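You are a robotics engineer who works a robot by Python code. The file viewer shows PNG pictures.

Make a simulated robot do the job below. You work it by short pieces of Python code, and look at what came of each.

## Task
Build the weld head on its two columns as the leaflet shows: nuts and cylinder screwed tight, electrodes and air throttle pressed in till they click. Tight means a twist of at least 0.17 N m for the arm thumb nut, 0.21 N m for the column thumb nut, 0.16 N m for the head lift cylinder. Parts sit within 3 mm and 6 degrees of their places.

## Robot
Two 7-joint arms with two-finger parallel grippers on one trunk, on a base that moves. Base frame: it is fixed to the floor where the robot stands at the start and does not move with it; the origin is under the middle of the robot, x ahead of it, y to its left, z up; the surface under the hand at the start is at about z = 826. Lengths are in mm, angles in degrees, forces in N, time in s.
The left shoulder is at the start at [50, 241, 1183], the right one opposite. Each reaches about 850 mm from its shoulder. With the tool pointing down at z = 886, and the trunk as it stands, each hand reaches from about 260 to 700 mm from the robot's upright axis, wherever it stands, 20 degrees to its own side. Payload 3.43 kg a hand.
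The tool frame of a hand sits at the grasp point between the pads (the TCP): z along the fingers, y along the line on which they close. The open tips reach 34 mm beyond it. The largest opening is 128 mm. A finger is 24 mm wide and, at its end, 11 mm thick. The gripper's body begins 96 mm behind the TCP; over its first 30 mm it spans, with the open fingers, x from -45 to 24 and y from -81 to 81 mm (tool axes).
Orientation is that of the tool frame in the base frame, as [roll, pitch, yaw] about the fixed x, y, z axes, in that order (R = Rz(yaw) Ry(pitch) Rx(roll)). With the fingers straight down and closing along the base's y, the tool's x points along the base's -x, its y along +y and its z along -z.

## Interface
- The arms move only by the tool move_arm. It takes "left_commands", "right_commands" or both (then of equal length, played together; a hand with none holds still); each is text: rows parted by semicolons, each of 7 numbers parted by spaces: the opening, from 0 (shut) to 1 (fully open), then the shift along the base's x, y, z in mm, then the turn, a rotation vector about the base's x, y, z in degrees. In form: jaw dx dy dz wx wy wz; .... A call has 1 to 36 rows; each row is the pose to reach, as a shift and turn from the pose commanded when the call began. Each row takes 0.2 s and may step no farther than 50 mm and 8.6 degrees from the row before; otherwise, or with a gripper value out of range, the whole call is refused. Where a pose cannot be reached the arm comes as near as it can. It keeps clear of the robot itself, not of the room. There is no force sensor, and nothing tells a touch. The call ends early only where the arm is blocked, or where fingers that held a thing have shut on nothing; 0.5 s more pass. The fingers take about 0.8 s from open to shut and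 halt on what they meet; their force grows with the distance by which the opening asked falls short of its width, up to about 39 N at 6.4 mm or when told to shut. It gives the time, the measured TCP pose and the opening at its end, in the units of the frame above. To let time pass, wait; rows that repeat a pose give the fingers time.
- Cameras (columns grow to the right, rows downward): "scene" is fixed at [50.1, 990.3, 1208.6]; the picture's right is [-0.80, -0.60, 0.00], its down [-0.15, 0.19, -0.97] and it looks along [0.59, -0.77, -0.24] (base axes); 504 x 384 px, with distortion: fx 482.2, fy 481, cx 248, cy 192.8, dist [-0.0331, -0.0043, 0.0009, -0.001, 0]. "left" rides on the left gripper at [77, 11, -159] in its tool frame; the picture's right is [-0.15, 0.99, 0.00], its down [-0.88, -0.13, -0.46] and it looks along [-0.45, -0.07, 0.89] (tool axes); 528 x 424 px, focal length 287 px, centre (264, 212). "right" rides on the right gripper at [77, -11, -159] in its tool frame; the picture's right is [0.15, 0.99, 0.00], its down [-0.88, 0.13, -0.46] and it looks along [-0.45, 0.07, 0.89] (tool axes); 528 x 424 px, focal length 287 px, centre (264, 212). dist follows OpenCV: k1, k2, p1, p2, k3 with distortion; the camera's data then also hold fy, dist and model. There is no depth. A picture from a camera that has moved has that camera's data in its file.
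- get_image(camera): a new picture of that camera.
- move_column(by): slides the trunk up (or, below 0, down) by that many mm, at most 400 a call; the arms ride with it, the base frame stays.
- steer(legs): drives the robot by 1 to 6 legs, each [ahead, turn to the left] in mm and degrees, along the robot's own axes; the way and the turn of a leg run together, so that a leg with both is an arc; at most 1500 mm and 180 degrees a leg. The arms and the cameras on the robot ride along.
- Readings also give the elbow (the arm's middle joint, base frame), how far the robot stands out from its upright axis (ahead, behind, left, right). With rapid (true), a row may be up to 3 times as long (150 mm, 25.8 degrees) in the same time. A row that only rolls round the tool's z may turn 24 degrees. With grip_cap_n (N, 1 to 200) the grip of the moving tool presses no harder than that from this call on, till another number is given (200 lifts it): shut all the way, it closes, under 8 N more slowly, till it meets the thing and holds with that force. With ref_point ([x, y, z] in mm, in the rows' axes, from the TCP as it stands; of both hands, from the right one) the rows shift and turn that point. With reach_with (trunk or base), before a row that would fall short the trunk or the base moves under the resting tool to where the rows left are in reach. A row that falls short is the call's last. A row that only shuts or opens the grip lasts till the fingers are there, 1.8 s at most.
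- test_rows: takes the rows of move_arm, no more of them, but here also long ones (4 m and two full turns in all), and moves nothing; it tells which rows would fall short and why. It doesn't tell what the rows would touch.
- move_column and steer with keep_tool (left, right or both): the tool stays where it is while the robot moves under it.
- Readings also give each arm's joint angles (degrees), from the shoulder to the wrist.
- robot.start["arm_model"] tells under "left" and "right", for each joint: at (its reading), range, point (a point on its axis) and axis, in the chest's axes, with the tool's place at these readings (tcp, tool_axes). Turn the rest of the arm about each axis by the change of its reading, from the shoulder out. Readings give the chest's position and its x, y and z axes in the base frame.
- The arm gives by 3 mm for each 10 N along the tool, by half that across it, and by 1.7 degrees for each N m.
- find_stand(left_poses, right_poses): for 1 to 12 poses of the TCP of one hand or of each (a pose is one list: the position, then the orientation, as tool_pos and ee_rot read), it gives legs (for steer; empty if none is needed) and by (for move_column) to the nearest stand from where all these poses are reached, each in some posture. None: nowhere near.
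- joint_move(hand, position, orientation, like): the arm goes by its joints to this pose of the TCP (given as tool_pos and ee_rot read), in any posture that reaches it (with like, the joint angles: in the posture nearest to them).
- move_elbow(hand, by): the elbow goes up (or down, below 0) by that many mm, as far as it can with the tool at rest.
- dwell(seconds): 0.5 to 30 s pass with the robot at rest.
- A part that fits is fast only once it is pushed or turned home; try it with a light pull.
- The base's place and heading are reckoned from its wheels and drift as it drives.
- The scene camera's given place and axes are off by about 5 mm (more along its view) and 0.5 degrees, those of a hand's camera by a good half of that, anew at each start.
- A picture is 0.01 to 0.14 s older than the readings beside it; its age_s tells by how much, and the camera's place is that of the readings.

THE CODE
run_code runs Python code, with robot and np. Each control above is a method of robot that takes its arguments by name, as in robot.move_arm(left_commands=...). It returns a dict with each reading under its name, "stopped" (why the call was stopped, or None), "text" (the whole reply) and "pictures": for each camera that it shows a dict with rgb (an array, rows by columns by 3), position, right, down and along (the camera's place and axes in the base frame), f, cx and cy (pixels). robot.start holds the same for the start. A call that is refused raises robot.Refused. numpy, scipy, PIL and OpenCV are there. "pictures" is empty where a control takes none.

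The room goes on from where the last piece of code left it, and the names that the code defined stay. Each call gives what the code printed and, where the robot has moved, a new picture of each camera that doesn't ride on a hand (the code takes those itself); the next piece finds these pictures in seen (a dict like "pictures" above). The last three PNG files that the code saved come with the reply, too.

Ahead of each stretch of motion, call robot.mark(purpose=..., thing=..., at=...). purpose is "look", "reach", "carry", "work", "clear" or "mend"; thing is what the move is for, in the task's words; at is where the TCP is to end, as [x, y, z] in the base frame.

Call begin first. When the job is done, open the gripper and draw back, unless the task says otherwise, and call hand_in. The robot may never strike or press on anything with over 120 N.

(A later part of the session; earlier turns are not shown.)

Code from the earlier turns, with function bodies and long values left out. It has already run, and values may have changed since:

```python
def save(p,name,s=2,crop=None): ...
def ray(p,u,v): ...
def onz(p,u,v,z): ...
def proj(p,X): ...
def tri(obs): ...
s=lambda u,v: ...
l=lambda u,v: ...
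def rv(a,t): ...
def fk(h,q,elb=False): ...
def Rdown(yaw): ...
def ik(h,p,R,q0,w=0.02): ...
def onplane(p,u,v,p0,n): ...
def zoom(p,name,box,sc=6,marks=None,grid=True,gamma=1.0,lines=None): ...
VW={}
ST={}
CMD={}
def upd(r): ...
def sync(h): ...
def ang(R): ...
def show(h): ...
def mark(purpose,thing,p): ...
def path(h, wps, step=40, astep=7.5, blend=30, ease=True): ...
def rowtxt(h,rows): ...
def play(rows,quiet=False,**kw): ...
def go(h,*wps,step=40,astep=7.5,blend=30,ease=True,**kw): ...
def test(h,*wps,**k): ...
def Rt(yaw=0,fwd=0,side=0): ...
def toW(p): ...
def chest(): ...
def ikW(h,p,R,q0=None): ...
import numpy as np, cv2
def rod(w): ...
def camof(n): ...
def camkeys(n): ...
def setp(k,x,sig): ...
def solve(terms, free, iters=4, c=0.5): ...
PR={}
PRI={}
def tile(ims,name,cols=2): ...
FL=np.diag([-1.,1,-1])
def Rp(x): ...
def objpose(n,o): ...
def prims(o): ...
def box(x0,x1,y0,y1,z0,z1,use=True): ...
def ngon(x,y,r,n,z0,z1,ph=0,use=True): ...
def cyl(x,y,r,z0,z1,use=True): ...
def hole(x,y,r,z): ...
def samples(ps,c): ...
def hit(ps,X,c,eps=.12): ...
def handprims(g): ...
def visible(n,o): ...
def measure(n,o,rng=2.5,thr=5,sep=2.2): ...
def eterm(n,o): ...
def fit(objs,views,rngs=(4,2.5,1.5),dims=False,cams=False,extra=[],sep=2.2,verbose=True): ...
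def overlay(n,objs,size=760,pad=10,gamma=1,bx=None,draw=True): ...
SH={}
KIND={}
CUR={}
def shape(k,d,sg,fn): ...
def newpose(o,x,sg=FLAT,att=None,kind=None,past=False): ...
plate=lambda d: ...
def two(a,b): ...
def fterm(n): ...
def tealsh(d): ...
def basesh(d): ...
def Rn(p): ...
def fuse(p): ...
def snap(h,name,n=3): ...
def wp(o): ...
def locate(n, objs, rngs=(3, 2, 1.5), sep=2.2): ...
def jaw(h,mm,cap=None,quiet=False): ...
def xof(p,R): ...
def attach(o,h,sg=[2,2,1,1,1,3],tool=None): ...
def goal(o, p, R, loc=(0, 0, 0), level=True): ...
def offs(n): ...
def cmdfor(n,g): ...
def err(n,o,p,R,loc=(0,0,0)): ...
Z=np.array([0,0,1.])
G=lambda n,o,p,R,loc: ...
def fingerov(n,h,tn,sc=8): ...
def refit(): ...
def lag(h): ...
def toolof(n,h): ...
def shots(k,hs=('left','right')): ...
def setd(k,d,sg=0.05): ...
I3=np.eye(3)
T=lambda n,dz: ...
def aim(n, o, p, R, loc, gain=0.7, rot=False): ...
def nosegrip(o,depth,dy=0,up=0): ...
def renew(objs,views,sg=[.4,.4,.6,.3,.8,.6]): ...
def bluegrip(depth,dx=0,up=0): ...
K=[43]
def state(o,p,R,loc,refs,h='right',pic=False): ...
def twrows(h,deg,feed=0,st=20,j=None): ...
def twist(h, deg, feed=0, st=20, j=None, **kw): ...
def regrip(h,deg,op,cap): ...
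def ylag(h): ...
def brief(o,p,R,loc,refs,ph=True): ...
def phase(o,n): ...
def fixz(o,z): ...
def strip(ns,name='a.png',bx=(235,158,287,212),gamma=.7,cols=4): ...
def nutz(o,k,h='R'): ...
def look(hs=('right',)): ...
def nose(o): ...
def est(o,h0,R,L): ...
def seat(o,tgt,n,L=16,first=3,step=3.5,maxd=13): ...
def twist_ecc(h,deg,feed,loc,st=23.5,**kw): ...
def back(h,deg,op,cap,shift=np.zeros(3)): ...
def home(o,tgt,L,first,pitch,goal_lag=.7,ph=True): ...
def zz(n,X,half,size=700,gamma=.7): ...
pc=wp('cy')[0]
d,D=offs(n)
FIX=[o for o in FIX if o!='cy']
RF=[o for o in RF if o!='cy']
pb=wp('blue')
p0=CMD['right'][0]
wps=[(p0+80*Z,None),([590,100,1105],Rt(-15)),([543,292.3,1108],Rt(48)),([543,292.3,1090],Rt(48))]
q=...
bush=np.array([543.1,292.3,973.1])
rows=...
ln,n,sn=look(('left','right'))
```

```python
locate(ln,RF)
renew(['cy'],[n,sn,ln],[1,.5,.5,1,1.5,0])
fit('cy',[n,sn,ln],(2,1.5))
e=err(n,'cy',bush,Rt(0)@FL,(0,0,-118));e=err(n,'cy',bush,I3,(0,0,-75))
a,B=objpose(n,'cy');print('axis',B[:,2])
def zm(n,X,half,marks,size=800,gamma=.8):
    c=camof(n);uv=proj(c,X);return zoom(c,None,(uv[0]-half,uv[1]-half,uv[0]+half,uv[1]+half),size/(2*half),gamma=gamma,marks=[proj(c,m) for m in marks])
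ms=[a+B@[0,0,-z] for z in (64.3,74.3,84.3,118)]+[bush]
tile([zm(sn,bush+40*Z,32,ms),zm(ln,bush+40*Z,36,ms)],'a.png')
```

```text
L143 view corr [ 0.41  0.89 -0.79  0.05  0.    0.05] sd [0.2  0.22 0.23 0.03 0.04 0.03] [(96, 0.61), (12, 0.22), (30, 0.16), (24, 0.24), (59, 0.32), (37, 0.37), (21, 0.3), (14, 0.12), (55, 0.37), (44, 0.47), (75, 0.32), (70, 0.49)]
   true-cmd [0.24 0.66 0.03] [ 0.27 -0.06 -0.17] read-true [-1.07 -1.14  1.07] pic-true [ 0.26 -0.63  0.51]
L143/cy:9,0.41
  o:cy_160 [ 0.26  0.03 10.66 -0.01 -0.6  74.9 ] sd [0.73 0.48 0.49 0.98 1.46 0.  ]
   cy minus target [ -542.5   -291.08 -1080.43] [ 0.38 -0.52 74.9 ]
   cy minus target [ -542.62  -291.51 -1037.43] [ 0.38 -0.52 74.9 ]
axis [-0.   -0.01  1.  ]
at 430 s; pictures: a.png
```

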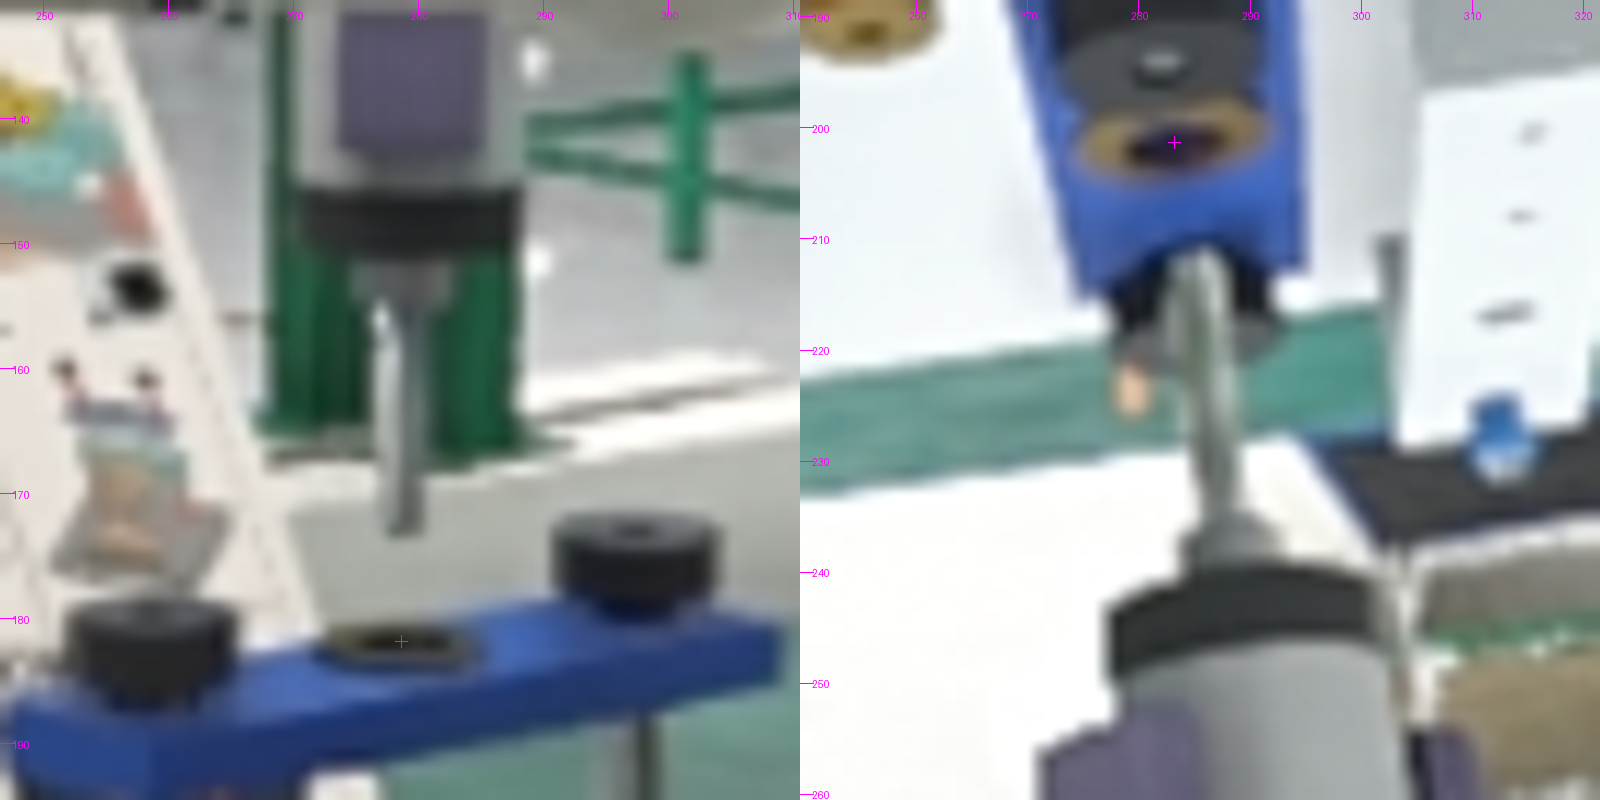

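```python
newpose('cy',[-0.07,-0.02,10.9,0.09,-0.37,74.9],[1,.5,.5,1,1.5,0],att='right')
for m in (n,sn,ln): VW[m]['state']['cy']=CUR['cy']
fit('cy',[n],(2,1.5))
fit('cy',[n,sn,ln],(2,1.5))
e=err(n,'cy',bush,I3,(0,0,-118));e=err(n,'cy',bush,I3,(0,0,-75))
a,B=objpose(n,'cy');print('axis',B[:,2])
ms=[a+B@[0,0,-z] for z in (64.3,74.3,84.3,118)]+[bush]
tile([zm(sn,bush+40*Z,32,ms,700),zm(ln,bush+40*Z,36,ms,700),overlay(n,['cy','blue'],700,gamma=.6)],'a.png')
```

```text
R143/cy:49,0.15
  o:cy_161 [-0.04 -0.01 10.69  0.1  -0.36 74.9 ] sd [0.2  0.09 0.37 0.2  0.17 0.  ]
R143/cy:49,0.17 S143/cy:36,0.61 L143/cy:26,0.77
  o:cy_161 [ 0.08  0.01 10.44  0.07 -0.29 74.9 ] sd [0.13 0.09 0.19 0.17 0.17 0.  ]
   cy minus target [-0.03  0.61 16.04] [  0.23  -0.3  123.04]
   cy minus target [ 0.01  0.38 59.04] [  0.23  -0.3  123.04]
axis [ 0.   -0.01  1.  ]
at 430 s; pictures: a.png
```

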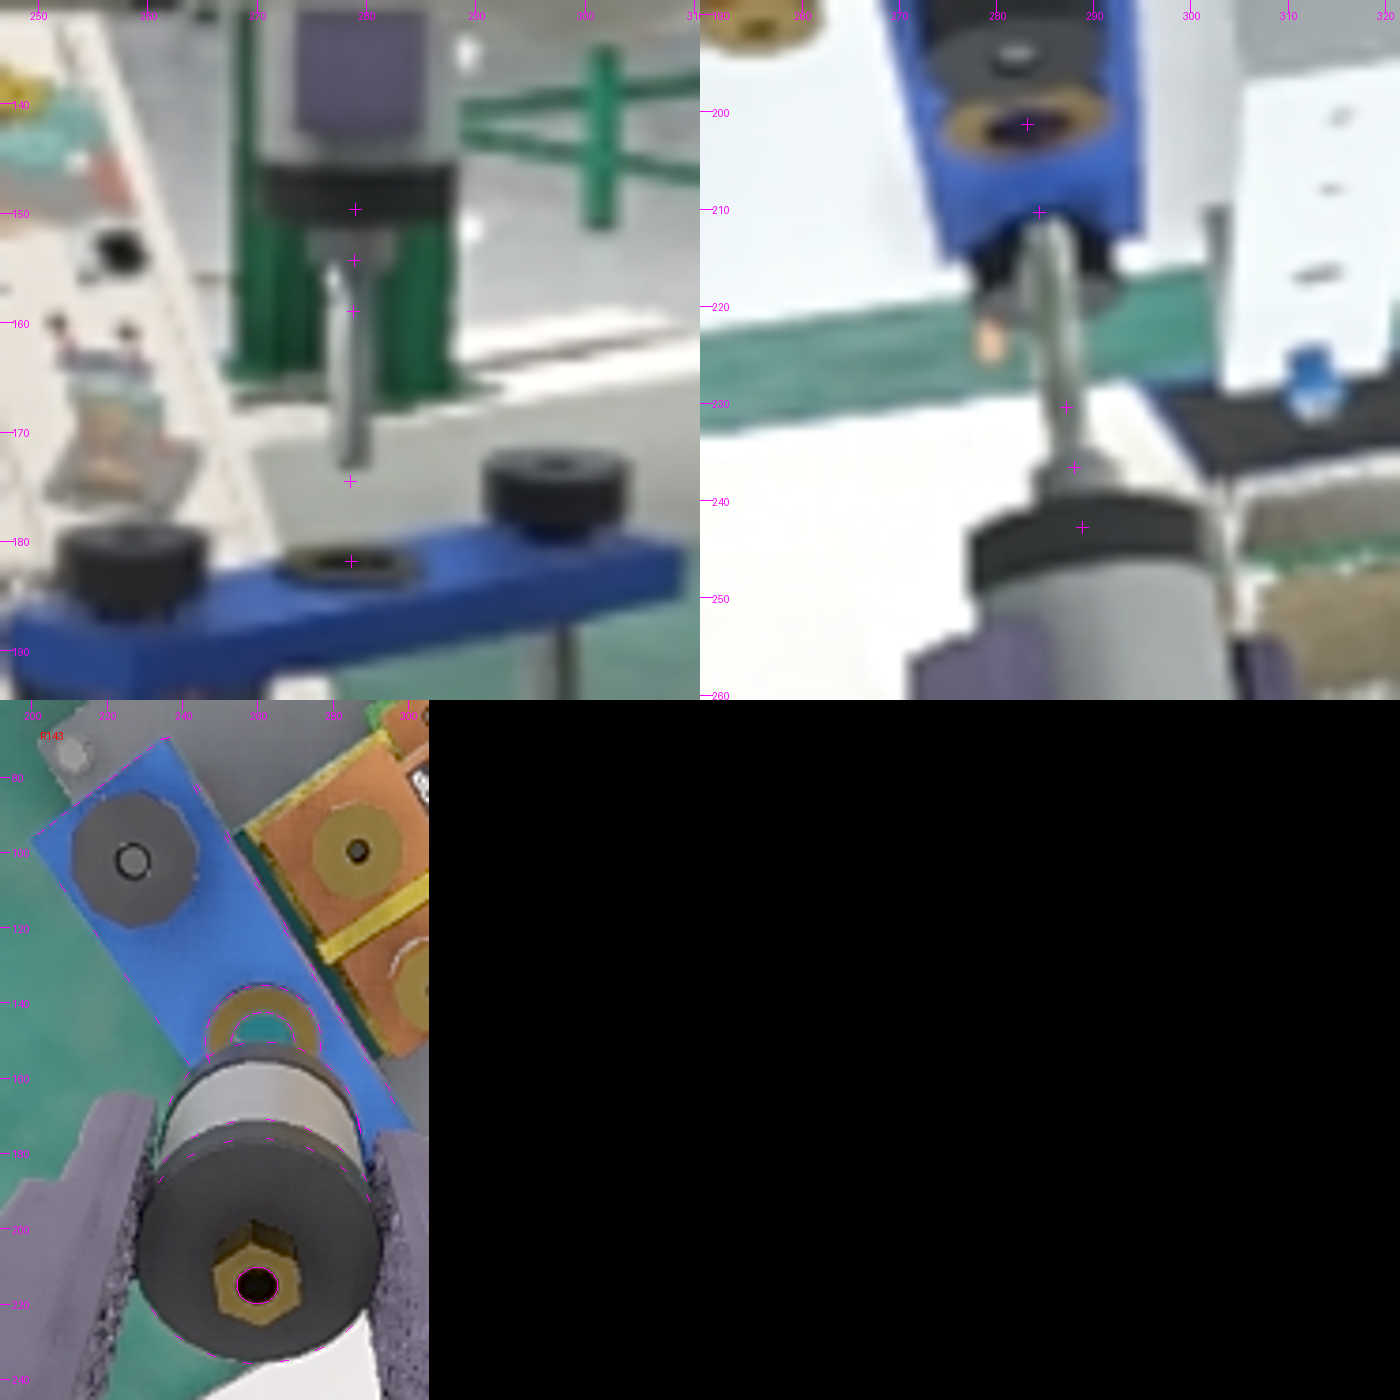

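```python
Lc=75
go('right',aim(n,'cy',bush+3.5*Z,I3,(0,0,-Lc),.8),step=22)
n,e,a0,y0=brief('cy',bush,I3,(0,0,-Lc),RF,False)
sn='S%d'%K[0]
renew(['blue'],[n,sn,'R143','S143','L143']);fit('blue',[n,sn,'R143','S143','L143'],(2,1.5))
print(objpose(n,'cy')[1][:,2],offs(n)[0])
```

```text
right t 431.2 pos [ 543.37  290.91 1039.7 ] ang [48.1  -0.21  0.08] gap 38.8 meas-cmd [ 0.28 -1.08 -0.76] [ 0.08 -0.21  0.1 ] q [ 105.    9.  -94.   78.  -76.   91. -160.] chest z 1188.9 stop None
R144 err [ 2.18 -0.82  2.12] phase 0.0 lag z -0.48 yaw 0.05 (read 0.10) gap 38.8 q7 -159.6 in hand [ 0.22  0.08 10.23 -0.23  0.84]
R144/blue:21,0.20 S144/blue:62,0.34 R143/blue:39,0.31 S143/blue:63,0.31 L143/blue:69,0.44
  o:blue_163 [543.06 292.22 970.02   0.32  -0.5   -0.06] sd [0.09 0.07 0.13 0.12 0.42 0.13]
[-0.01  0.01  1.  ] [ 1.02 -0.09 -0.48]
at 431 s; pictures: scene
```

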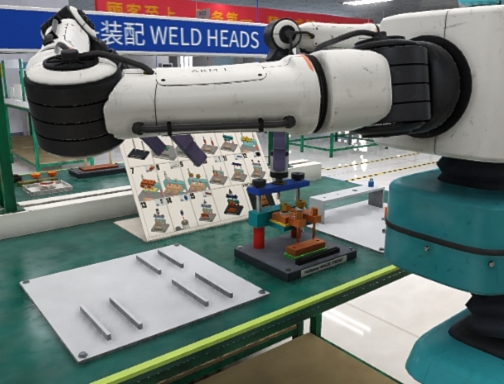

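```python
fixz('blue',970.1)
ln,n,sn=look(('left','right'))
locate(n,RF);locate(ln,RF)
newpose('cy',[0.0,0.0,10.6,0.09,-0.35,74.9],[.2,.1,.3,.1,.15,0],att='right')
for m in (n,sn,ln): VW[m]['state']['cy']=CUR['cy']
e=err(n,'cy',bush,I3,(0,0,-Lc));e=err(sn,'cy',bush,I3,(0,0,-Lc));e=err(ln,'cy',bush,I3,(0,0,-Lc))
a,B=objpose(n,'cy')
ms=[a+B@[0,0,-z] for z in (64.3,75,115)]+[bush]
tile([zm(sn,bush+5*Z,25,ms,700),zm(ln,bush+10*Z,30,ms,700),overlay(n,['cy','blue'],700,gamma=.6),overlay(ln,['cy','blue'],700,gamma=.6)],'a.png')
```

```text
R145 view corr [0.28 0.53 0.1  0.03 0.02 0.  ] sd [0.12 0.11 0.16 0.03 0.04 0.03] [(64, 0.38), (16, 0.16), (6, 0.23), (28, 0.3), (26, 0.22), (5, 0.28), (3, 0.35), (19, 0.41), (63, 0.2), (82, 0.19), (21, 0.27)]
   true-cmd [ 1.02 -0.15 -0.46] [ 0.12 -0.21  0.04] read-true [-0.74 -0.93 -0.3 ] pic-true [ 0.18 -0.13  0.11]
L145 view corr [ 0.47  0.93 -0.89  0.04 -0.    0.04] sd [0.2  0.22 0.24 0.03 0.04 0.03] [(96, 0.57), (12, 0.17), (28, 0.22), (24, 0.35), (59, 0.31), (30, 0.32), (21, 0.22), (14, 0.26), (56, 0.34), (42, 0.48), (74, 0.33), (61, 0.54)]
   true-cmd [ 0.29  0.84 -0.11] [ 0.26 -0.07 -0.17] read-true [-1.15 -1.23  1.11] pic-true [ 0.21 -0.63  0.66]
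   cy minus target [0.89 0.   2.5 ] [  0.28  -0.36 122.94]
   cy minus target [0.89 0.   2.5 ] [  0.28  -0.36 122.94]
   cy minus target [0.89 0.   2.5 ] [  0.28  -0.36 122.94]
at 431 s; pictures: a.png
```

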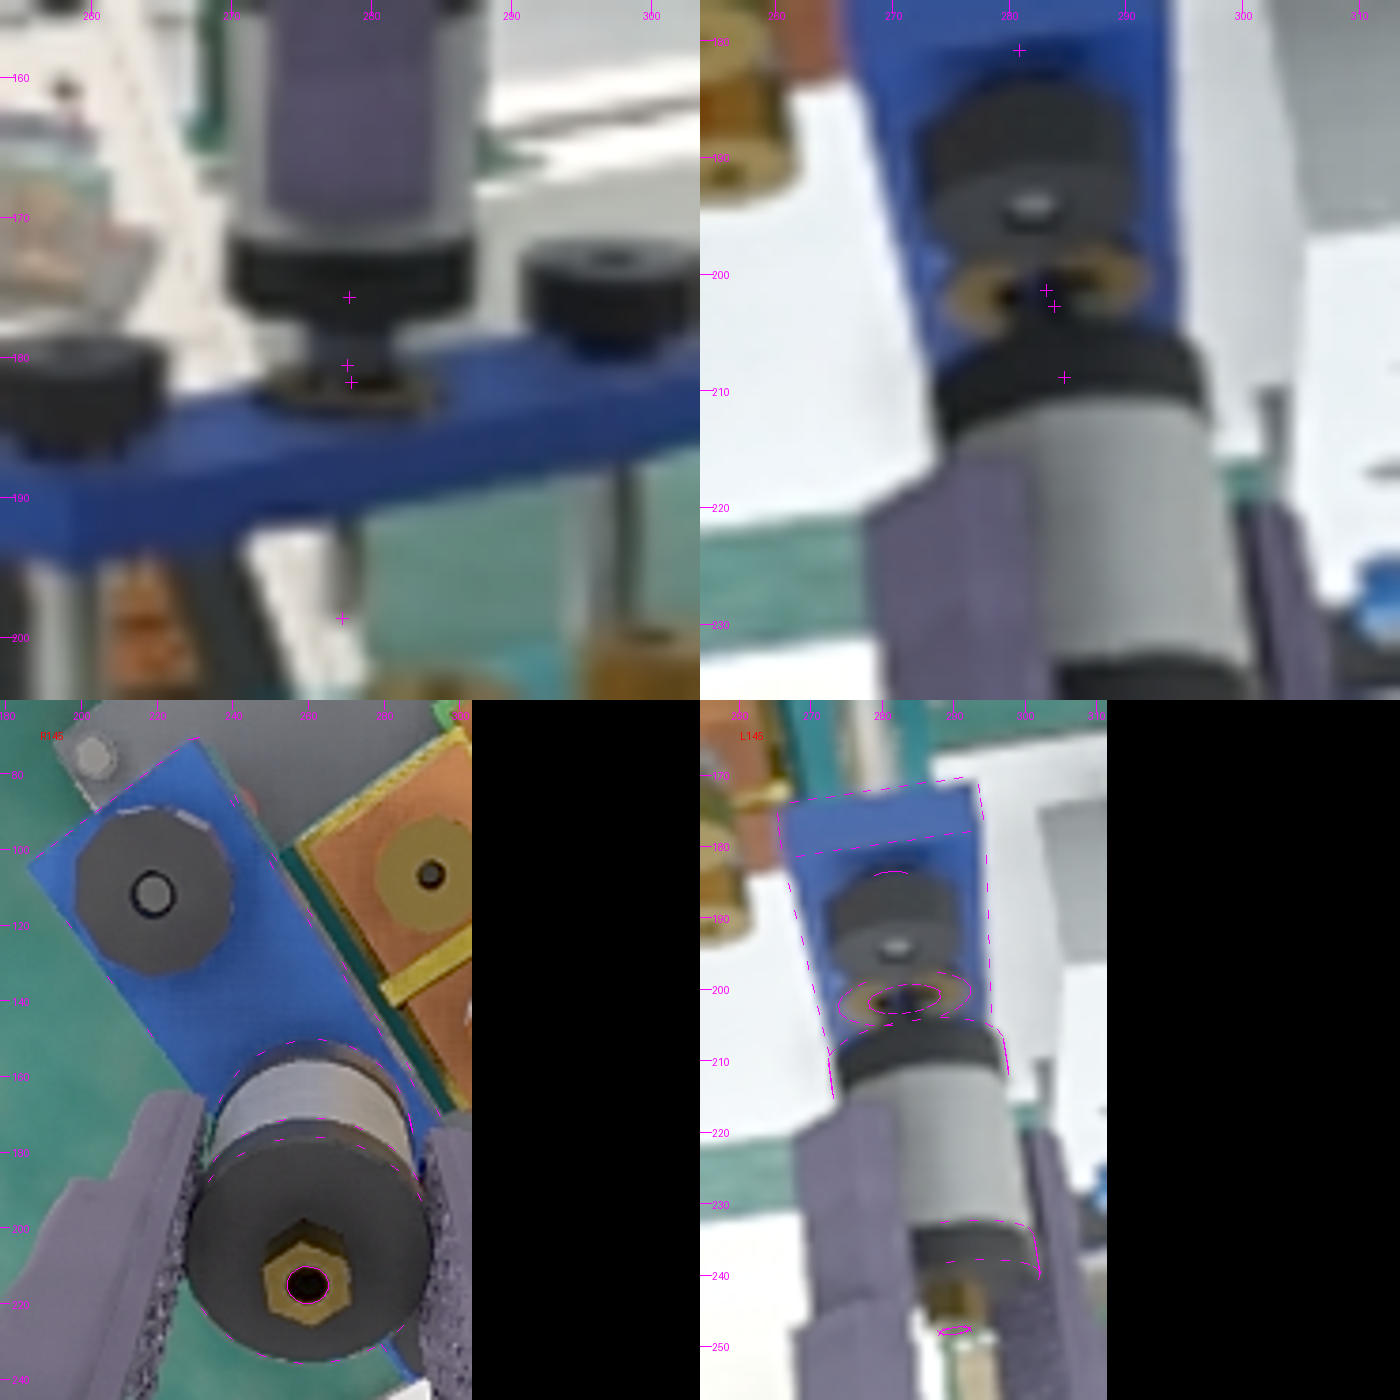

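```python
bush=np.array([543.08,292.25,973.1])
go('right',aim(n,'cy',bush+1.5*Z,I3,(0,0,-Lc),.8),aim(n,'cy',bush-3*Z,I3,(0,0,-Lc),.8),step=4,blend=.5,quiet=True)
n,e,a0,y0=brief('cy',bush,I3,(0,0,-Lc),RF,False)
```

```text
R146 err [-0.37  0.21 -2.25] phase 0.0 lag z 0.36 yaw 0.08 (read 0.10) gap 38.8 q7 -159.5 in hand [-0.01 -0.   10.52  0.1  -0.28]
at 432 s; pictures: scene
```

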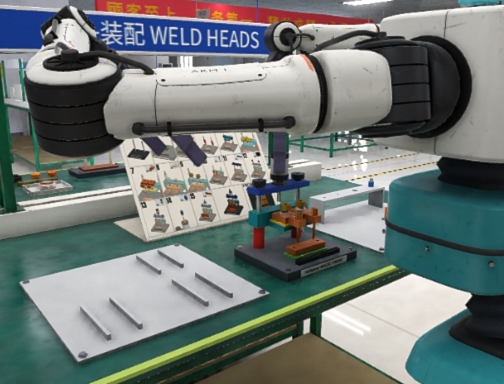

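```python
go('right',(CMD['right'][0]-2*Z-.4*e*[1,1,0],None),step=4,quiet=True)
n,e,a0,y0=brief('cy',bush,I3,(0,0,-Lc),RF,False)
```

```text
R147 err [-0.19 -0.04 -3.34] phase 0.0 lag z 1.33 yaw 0.11 (read 0.10) gap 38.8 q7 -159.5 in hand [-0.03 -0.   10.47  0.12 -0.19]
at 433 s; pictures: scene
```

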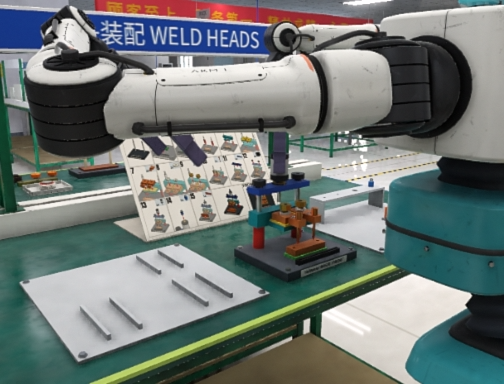

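```python
mark('work','head lift cylinder',[bush[0],bush[1],1027])
r=twist_ecc('right',322,1.4,(0,0));print(r['stopped'])
n,e,a0,y0=brief('cy',bush,I3,(0,0,-Lc),RF,False)
save(VW[n],'a.png',2)
```

```text
None
R148 err [ 0.07  0.04 -4.76] phase 0.0 lag z 1.33 yaw -0.51 (read -0.50) gap 38.8 q7 147.4 in hand [ 0.   -0.   10.45  0.13 -0.11]
at 436 s; pictures: scene, a.png
```

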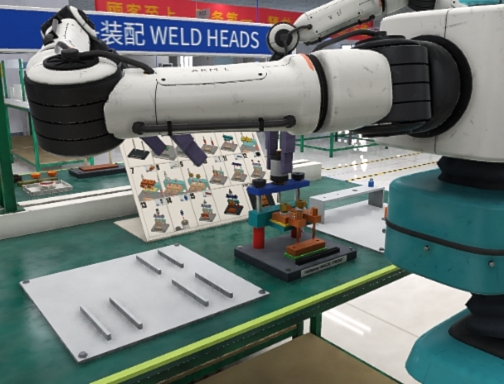

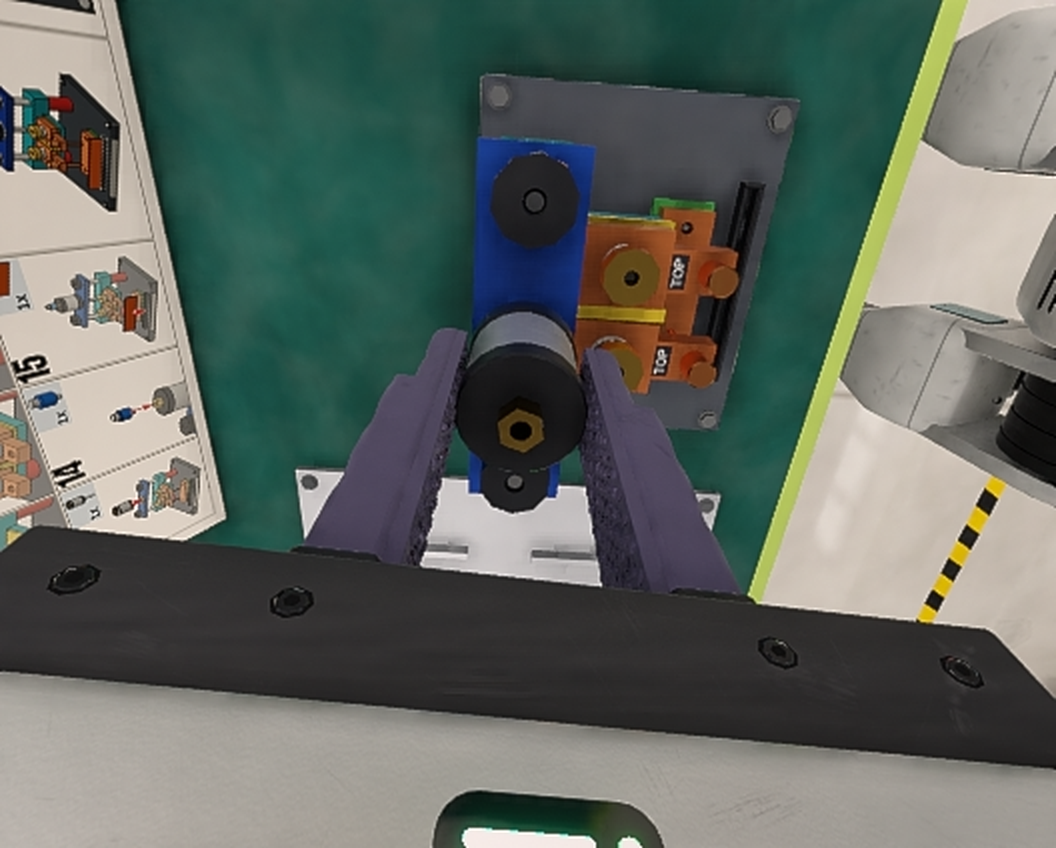

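```python
PRI[CUR['cy'][0]][1][:]=[.5,.3,1.5,.1,.15,0]
back('right',322,46,25,shift=1.2*Z)
n,e,a0,y0=brief('cy',bush,I3,(0,0,-Lc),RF,False)
r=twist_ecc('right',322,1.5,(0,0));print(r['stopped'])
n,e,a0,y0=brief('cy',bush,I3,(0,0,-Lc),RF,False)
print(ST['rightq'])
```

```text
R149 err [-0.21 -0.14 -4.93] phase 0.0 lag z 0.38 yaw -0.12 (read -0.10) gap 39.0 q7 -159.0 in hand [ 0.59 -0.01 10.03  0.12 -0.01]
None
R150 err [ 0.1   0.02 -6.44] phase 0.0 lag z 0.67 yaw -0.23 (read -0.20) gap 39.2 q7 148.2 in hand [ 0.74 -0.01  9.73  0.13  0.1 ]
[ 128.2   -1.4 -130.6   78.3  -39.4   67.   148.2]
at 445 s; pictures: scene
```

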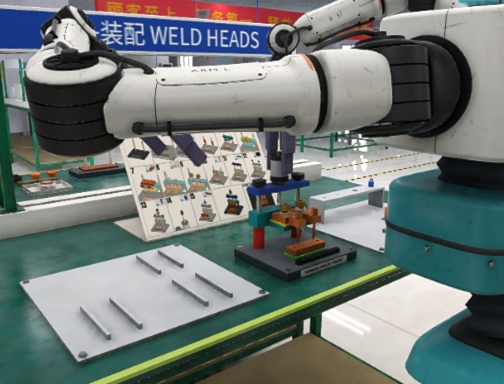

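```python
for i in range(2):
    back('right',322,46,25,shift=.3*Z)
    n,e,a0,y0=brief('cy',bush,I3,(0,0,-Lc),RF,False)
    x=PR[CUR['cy'][0]]
    r=twist_ecc('right',322,1.55,(x[0]*.7,0));print(r['stopped'])
    n,e,a0,y0=brief('cy',bush,I3,(0,0,-Lc),RF,False)
    if r['stopped'] or y0>.3 or e[2]<-9: break
sn='S%d'%K[0]
tile([zz('R%d'%k,wp('cy')[0],30,400) for k in range(149,K[0]+1)]+[zz(sn,bush,20,400)],'a.png',4)
```

```text
R151 err [ 0.24 -0.21 -6.76] phase 0.0 lag z 0.17 yaw 0.04 (read 0.10) gap 39.3 q7 -159.0 in hand [0.67 0.06 9.61 0.12 0.2 ]
None
R152 err [ 0.53  0.48 -9.08] phase 0.0 lag z -0.31 yaw -0.02 (read -0.00) gap 38.8 q7 149.1 in hand [0.87 0.01 9.31 0.11 0.35]
at 453 s; pictures: scene, a.png
```

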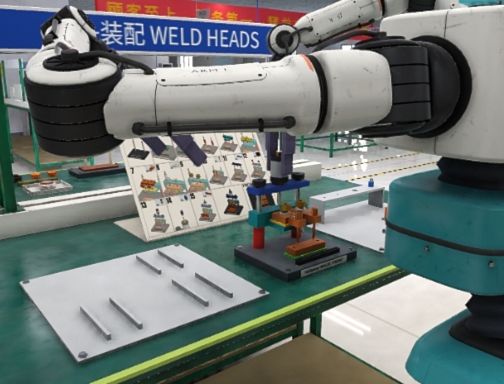

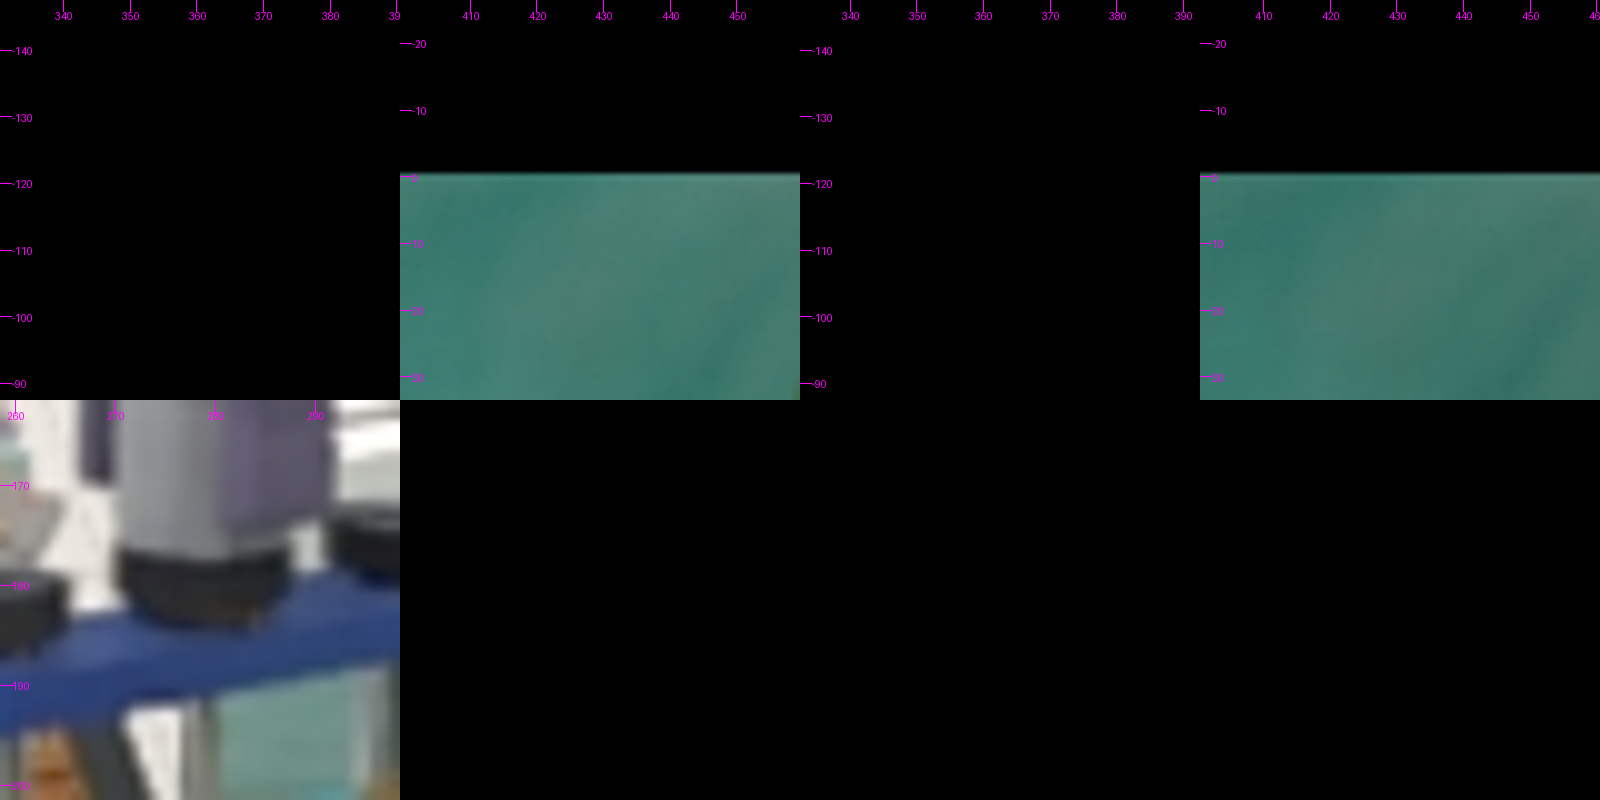

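```python
from scipy.ndimage import map_coordinates
def hexph(n):
    a,B=objpose(n,'cy');c=camof(n);t=np.radians(np.arange(0,360,3.));v=0
    g=c['rgb'].astype(float);g=g[...,0]+g[...,1]
    for r_ in (6.0,6.4,6.8):
        uv=proj(c,a+(B@np.stack([r_*np.cos(t),r_*np.sin(t),0*t])).T);v=v+map_coordinates(g,[uv[:,1],uv[:,0]],order=1)
    z=np.sum(v*np.exp(6j*t));return round(np.degrees(np.angle(z))/6,1),round(abs(z)/120)
print([(k,hexph('R%d'%k)) for k in range(146,153)])
back('right',322,46,25)
n,e,a0,y0=brief('cy',bush,I3,(0,0,-Lc),RF,False);print(hexph(n));h0=hexph(n)[0]
st=190
while ST['rightq'][6]+st<163:
    r=twist('right',st,2.0*st/360,st=22 if st>50 else 12,quiet=True)
    n,e,a0,y0=brief('cy',bush,I3,(0,0,-Lc),RF,False);h=hexph(n)[0];print(h)
    if r['stopped'] or y0>.5 or abs((h-h0+30)%60-30)>4: break
    st=42
```

```text
[(146, (np.float64(-1.1), 43)), (147, (np.float64(-0.6), 40)), (148, (np.float64(-0.4), 45)), (149, (np.float64(-23.0), 43)), (150, (np.float64(-22.8), 56)), (151, (np.float64(14.0), 41)), (152, (np.float64(13.6), 52))]
R153 err [ 0.49 -0.26 -8.65] phase 0.0 lag z -0.09 yaw 0.12 (read 0.10) gap 38.8 q7 -159.2 in hand [0.76 0.02 9.53 0.08 0.48]
(np.float64(-7.5), 41)
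R154 err [-0.7   0.37 -9.28] phase 0.0 lag z 0.26 yaw 0.15 (read 0.10) gap 38.8 q7 26.9 in hand [0.78 0.04 9.6  0.03 0.59]
-7.1
R155 err [-0.43  0.7  -9.67] phase 0.0 lag z 0.08 yaw -0.12 (read 0.00) gap 38.8 q7 67.1 in hand [ 0.8   0.09  9.63 -0.02  0.68]
-7.4
R156 err [  0.18   0.58 -10.21] phase 0.0 lag z -0.18 yaw -0.04 (read -0.20) gap 38.8 q7 106.2 in hand [ 0.74  0.09  9.58 -0.04  0.78]
-7.1
R157 err [ 1.04  0.25 -9.98] phase 0.0 lag z 0.08 yaw -0.24 (read -0.20) gap 38.8 q7 144.8 in hand [ 0.69  0.07  9.78 -0.08  0.88]
-7.1
at 463 s; pictures: scene
```

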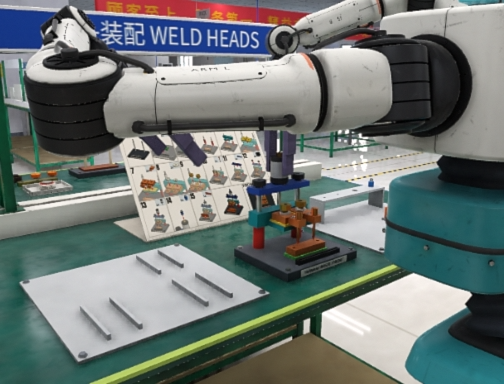

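```python
PR[CUR['cy'][0]][3:5]=0;PRI[CUR['cy'][0]][1][3:5]=0
back('right',270,46,25)
n,e,a0,y0=brief('cy',bush,I3,(0,0,-Lc),RF,False);print(hexph(n));h0=hexph(n)[0]
st=140
while ST['rightq'][6]+st<166:
    r=twist('right',st,1.8*st/360,st=22 if st>50 else 10,quiet=True)
    n,e,a0,y0=brief('cy',bush,I3,(0,0,-Lc),RF,False);h=hexph(n)[0];print(h)
    if r['stopped'] or y0>.5 or abs((h-h0+30)%60-30)>6: break
    st=26 if y0<.25 else 14
```

```text
R158 err [ 0.26  0.03 -9.64] phase 0.0 lag z 0.60 yaw -0.06 (read -0.10) gap 38.9 q7 -113.4 in hand [0.12 0.05 9.6  0.   0.  ]
(np.float64(22.9), 44)
R159 err [-0.36 -0.09 -9.83] phase 0.0 lag z 0.86 yaw 0.06 (read -0.10) gap 38.8 q7 23.3 in hand [-0.01  0.02  9.86  0.    0.  ]
23.0
R160 err [ -0.23  -0.11 -10.03] phase 0.0 lag z 0.46 yaw 1.09 (read 1.10) gap 39.2 q7 47.3 in hand [-0.19  0.06 10.18  0.    0.  ]
-28.6
at 471 s; pictures: scene
```

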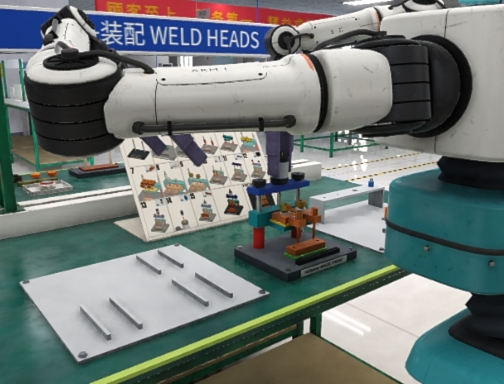

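```python
a,B=objpose(n,'cy');print(a)
p0=CMD['right'][0]
mark('clear','head lift cylinder',[p0[0],p0[1],1085])
jaw('right',48,quiet=True)
newpose('cy',[bush[0],bush[1],a[2],0,0,0],[.5,.5,1,0,0,0])
n,sn=look();locate(n,RF);ncy=[n,sn]
pt=wp('th')[0]
mark('reach','air throttle',[pt[0],pt[1],925.5])
go('right',([p0[0],p0[1],1095],None,48),([570,170,1085],Rt(-166),44),([pt[0],pt[1],990],Rt(-170),30),([pt[0],pt[1],952],None,30),step=45,astep=7.8,blend=18)
n,sn=look();locate(n,FIX)
fit('th',[n,'R140','R141','R99','R3','R0'],(2,1.5),dims=True)
print(toolof(n,'right')[0]-wp('th')[0])
save(VW[n],'a.png',2)
```

```text
[ 542.89  292.18 1038.07]
R161 view corr [-0.08  0.45 -0.59 -0.02  0.01  0.04] sd [0.1  0.14 0.17 0.04 0.04 0.03] [(36, 0.3), (11, 0.41), (10, 0.27), (16, 0.08), (7, 1.19), (6, 0.78), (27, 0.49), (8, 0.6), (35, 0.19)]
   true-cmd [0.35 0.19 0.68] [-0.    0.11  0.28] read-true [-0.08 -1.42  1.  ] pic-true [0.24 0.52 0.19]
right t 474.9 pos [ 620.69 -128.28  951.3 ] ang [-169.9     0.12    0.08] gap 29.9 meas-cmd [-0.09 -0.66 -0.7 ] [0.08 0.12 0.1 ] q [ 107.   48. -122.   65.  -71.   78.    2.] chest z 1189.5 stop None
R162 view corr [ 0.31  0.48  0.34  0.03 -0.04  0.04] sd [0.15 0.11 0.33 0.06 0.06 0.05] [(10, 0.44), (18, 0.23), (49, 0.75)]
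   true-cmd [ 0.17  0.09 -0.23] [0.05 0.03 0.09] read-true [-0.26 -0.75 -0.47] pic-true [-0.36 -0.21 -0.21]
R162/th:49,0.74 R140/th:48,0.30 R141/th:51,0.21 R99/th:56,0.16 R3/th:53,0.17 R0/th:25,0.17
  d:thr [ 4.9   8.28  7.75 17.  ] sd [0.04 0.18 0.04 2.  ]
  o:th_23 [ 620.76 -127.64  909.53    0.      0.      0.  ] sd [0.05 0.07 0.14 0.   0.   0.  ]
[ 0.18  0.11 42.24]
at 475 s; pictures: scene, a.png
```

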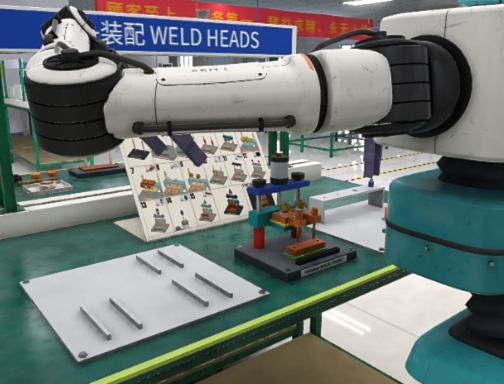

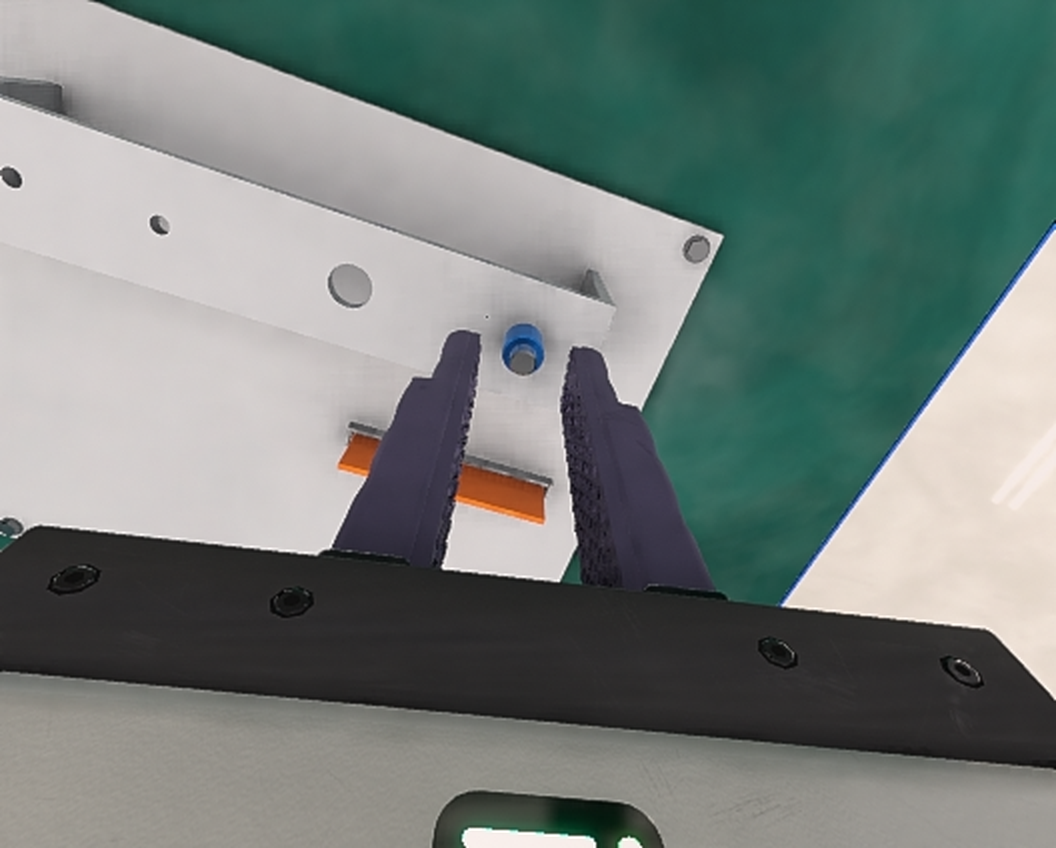

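```python
tile([overlay(n,['th'],600),overlay('R141',['th'],600),overlay(sn,['th'],600,pad=14),zz(sn,wp('cy')[0]-40*Z,35,600)],'a.png')
print(wp('rack'),PR['d:'+KIND['rack']],SH['thr'](PR['d:thr']))
```

```text
(array([621.31, -32.72, 886.36]), array([[ 1.,  0., -0.],
       [-0.,  1., -0.],
       [ 0.,  0.,  1.]])) [ 50.35 250.33   3.  ] [('cyl', array([0. , 0. , 4.9]), np.float64(-8.282374939990955), 0, 'ts'), ('cyl', array([0.  , 0.  , 7.75]), np.float64(-25.281963423018755), np.float64(-8.282374939990955), True)]
at 475 s; pictures: a.png
```

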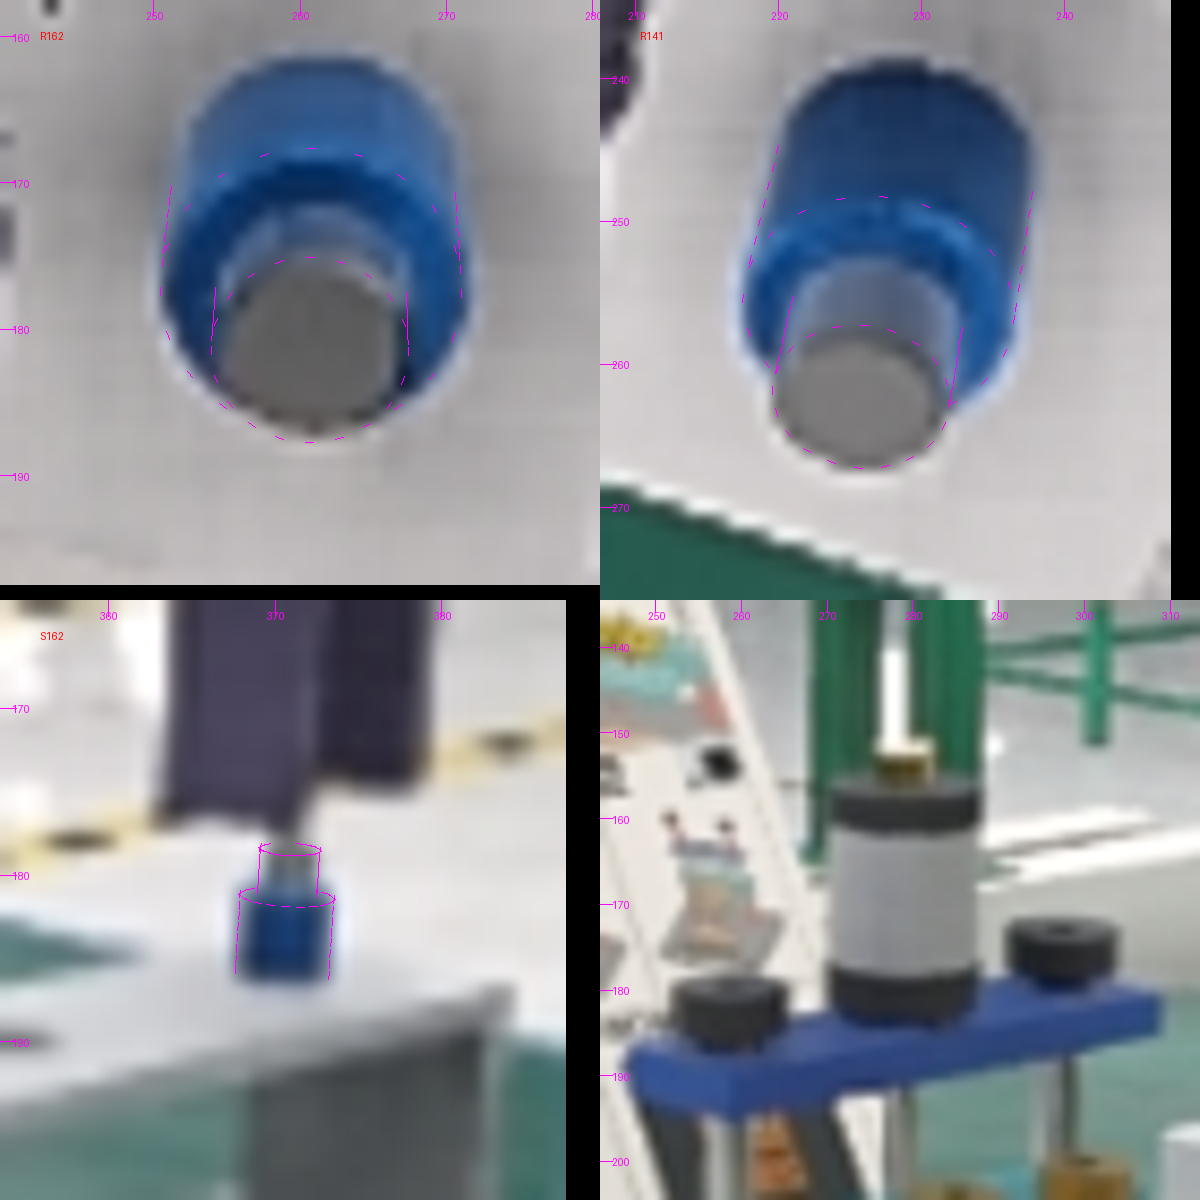

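```python
pt=wp('th')[0];d,D=offs(n)
PR['d:thr'][3]=14.8;PRI['d:thr'][0][3]=14.8
SH['thr']=lambda d:[cyl(0,0,d[0],-d[1],0,'ts'),cyl(0,0,d[2],-d[1]-d[3],-d[1],'bs')]
go('right',(np.array([pt[0],pt[1],925.2])-d*[.7,.7,1],None,24),step=16)
n,sn=look();locate(n,FIX);print(toolof(n,'right')[0]-pt)
fit('th',[n,'R162','R140','R141','R99','R3','R0'],(2,1.5),dims=True)
print(toolof(n,'right')[0]-wp('th')[0])
tile([overlay(n,['th'],600),overlay('R99',['th'],600)],'a.png')
```

```text
right t 475.9 pos [ 621.25 -128.44  926.2 ] ang [-169.8     0.1    -0.02] gap 24.0 meas-cmd [ 0.6  -0.74  0.77] [-0.02  0.1   0.2 ] q [ 104.   48. -122.   65.  -72.   75.    2.] chest z 1189.5 stop None
R163 view corr [ 0.19  0.15  0.22  0.02 -0.03 -0.01] sd [0.13 0.08 0.28 0.06 0.06 0.05] [(11, 0.33), (17, 0.15), (56, 0.41)]
   true-cmd [ 0.32 -0.29  1.24] [0.01 0.1  0.11] read-true [ 0.29 -0.44 -0.47] pic-true [-0.66  0.14  0.03]
[ 0.2  -0.36 17.14]
R163/th:56,0.54 R162/th:57,0.61 R140/th:57,0.26 R141/th:56,0.23 R99/th:57,0.16 R3/th:56,0.14 R0/th:34,0.26
  d:thr [ 4.91  7.38  7.75 15.18] sd [0.03 1.42 0.04 1.42]
  o:th_23 [ 620.82 -127.69  909.46    0.      0.      0.  ] sd [0.04 0.05 0.1  0.   0.   0.  ]
[ 0.15 -0.31 17.21]
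at 476 s; pictures: scene, a.png
```

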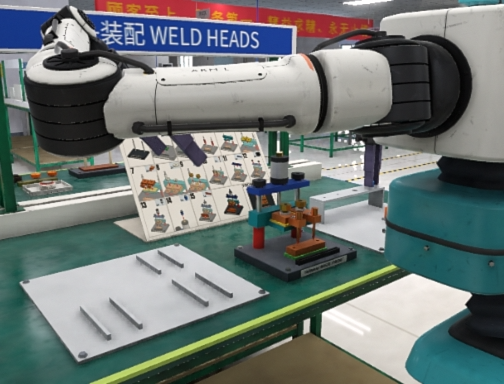

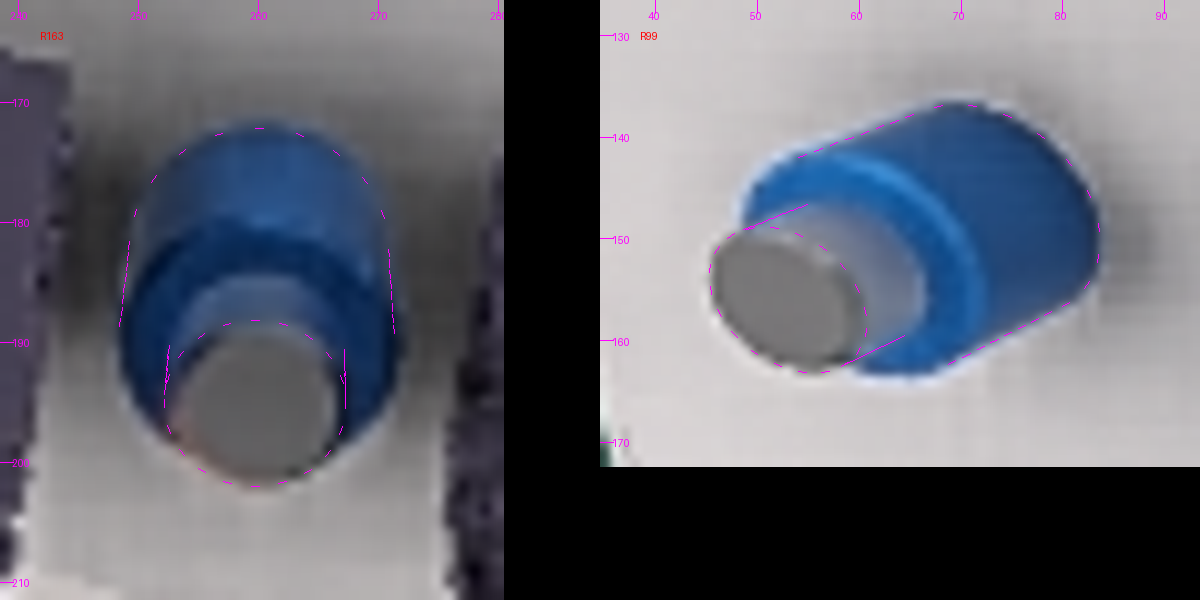

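```python
PR['d:thr'][1]=8.0;PR['d:thr'][3]=14.56
nb=n
jaw('right',0,37)
n,sn=look()
FIX=[o for o in FIX if o!='th'];RF=[o for o in RF if o!='th']
locate(n,FIX)
attach('th','right',[1,.5,.3,.3,.5,0],tool=toolof(nb,'right'))
for m in (n,sn): VW[m]['state']['th']=CUR['th']
fit('th',[n],(2,1.5))
bx=(240,165,282,210)
tile([overlay(nb,['th'],600,bx=bx),overlay(n,['th'],600,bx=bx)],'a.png')
p0=CMD['right'][0]
test('right',(p0+45*Z,None),([565,170,1105],None),([543.1,292.25,1108],None),([543.1,292.25,1099],None))
```

```text
right t 476.7 pos [ 621.18 -128.57  926.1 ] ang [-169.9     0.1    -0.02] gap 14.4 meas-cmd [ 0.53 -0.86  0.67] [-0.02  0.1   0.1 ] q [ 104.   48. -122.   65.  -72.   75.    2.] chest z 1189.5 stop None
R164 view corr [ 0.24  0.17  0.16  0.03 -0.02  0.02] sd [0.14 0.2  0.3  0.06 0.06 0.05] [(11, 0.31), (18, 0.13)]
   true-cmd [ 0.36 -0.39  1.13] [0.02 0.1  0.09] read-true [ 0.17 -0.47 -0.45] pic-true [-0.65  0.13  0.14]
th in hand [  0.06  -0.32 -17.21  -0.01  -0.1  169.89]
R164/th:29,0.61
  o:th_181 [ -0.03  -0.38 -17.22  -0.06  -0.24 169.89] sd [0.17 0.16 0.3  0.29 0.41 0.  ]
every row is in reach
at 477 s; pictures: scene, a.png
```

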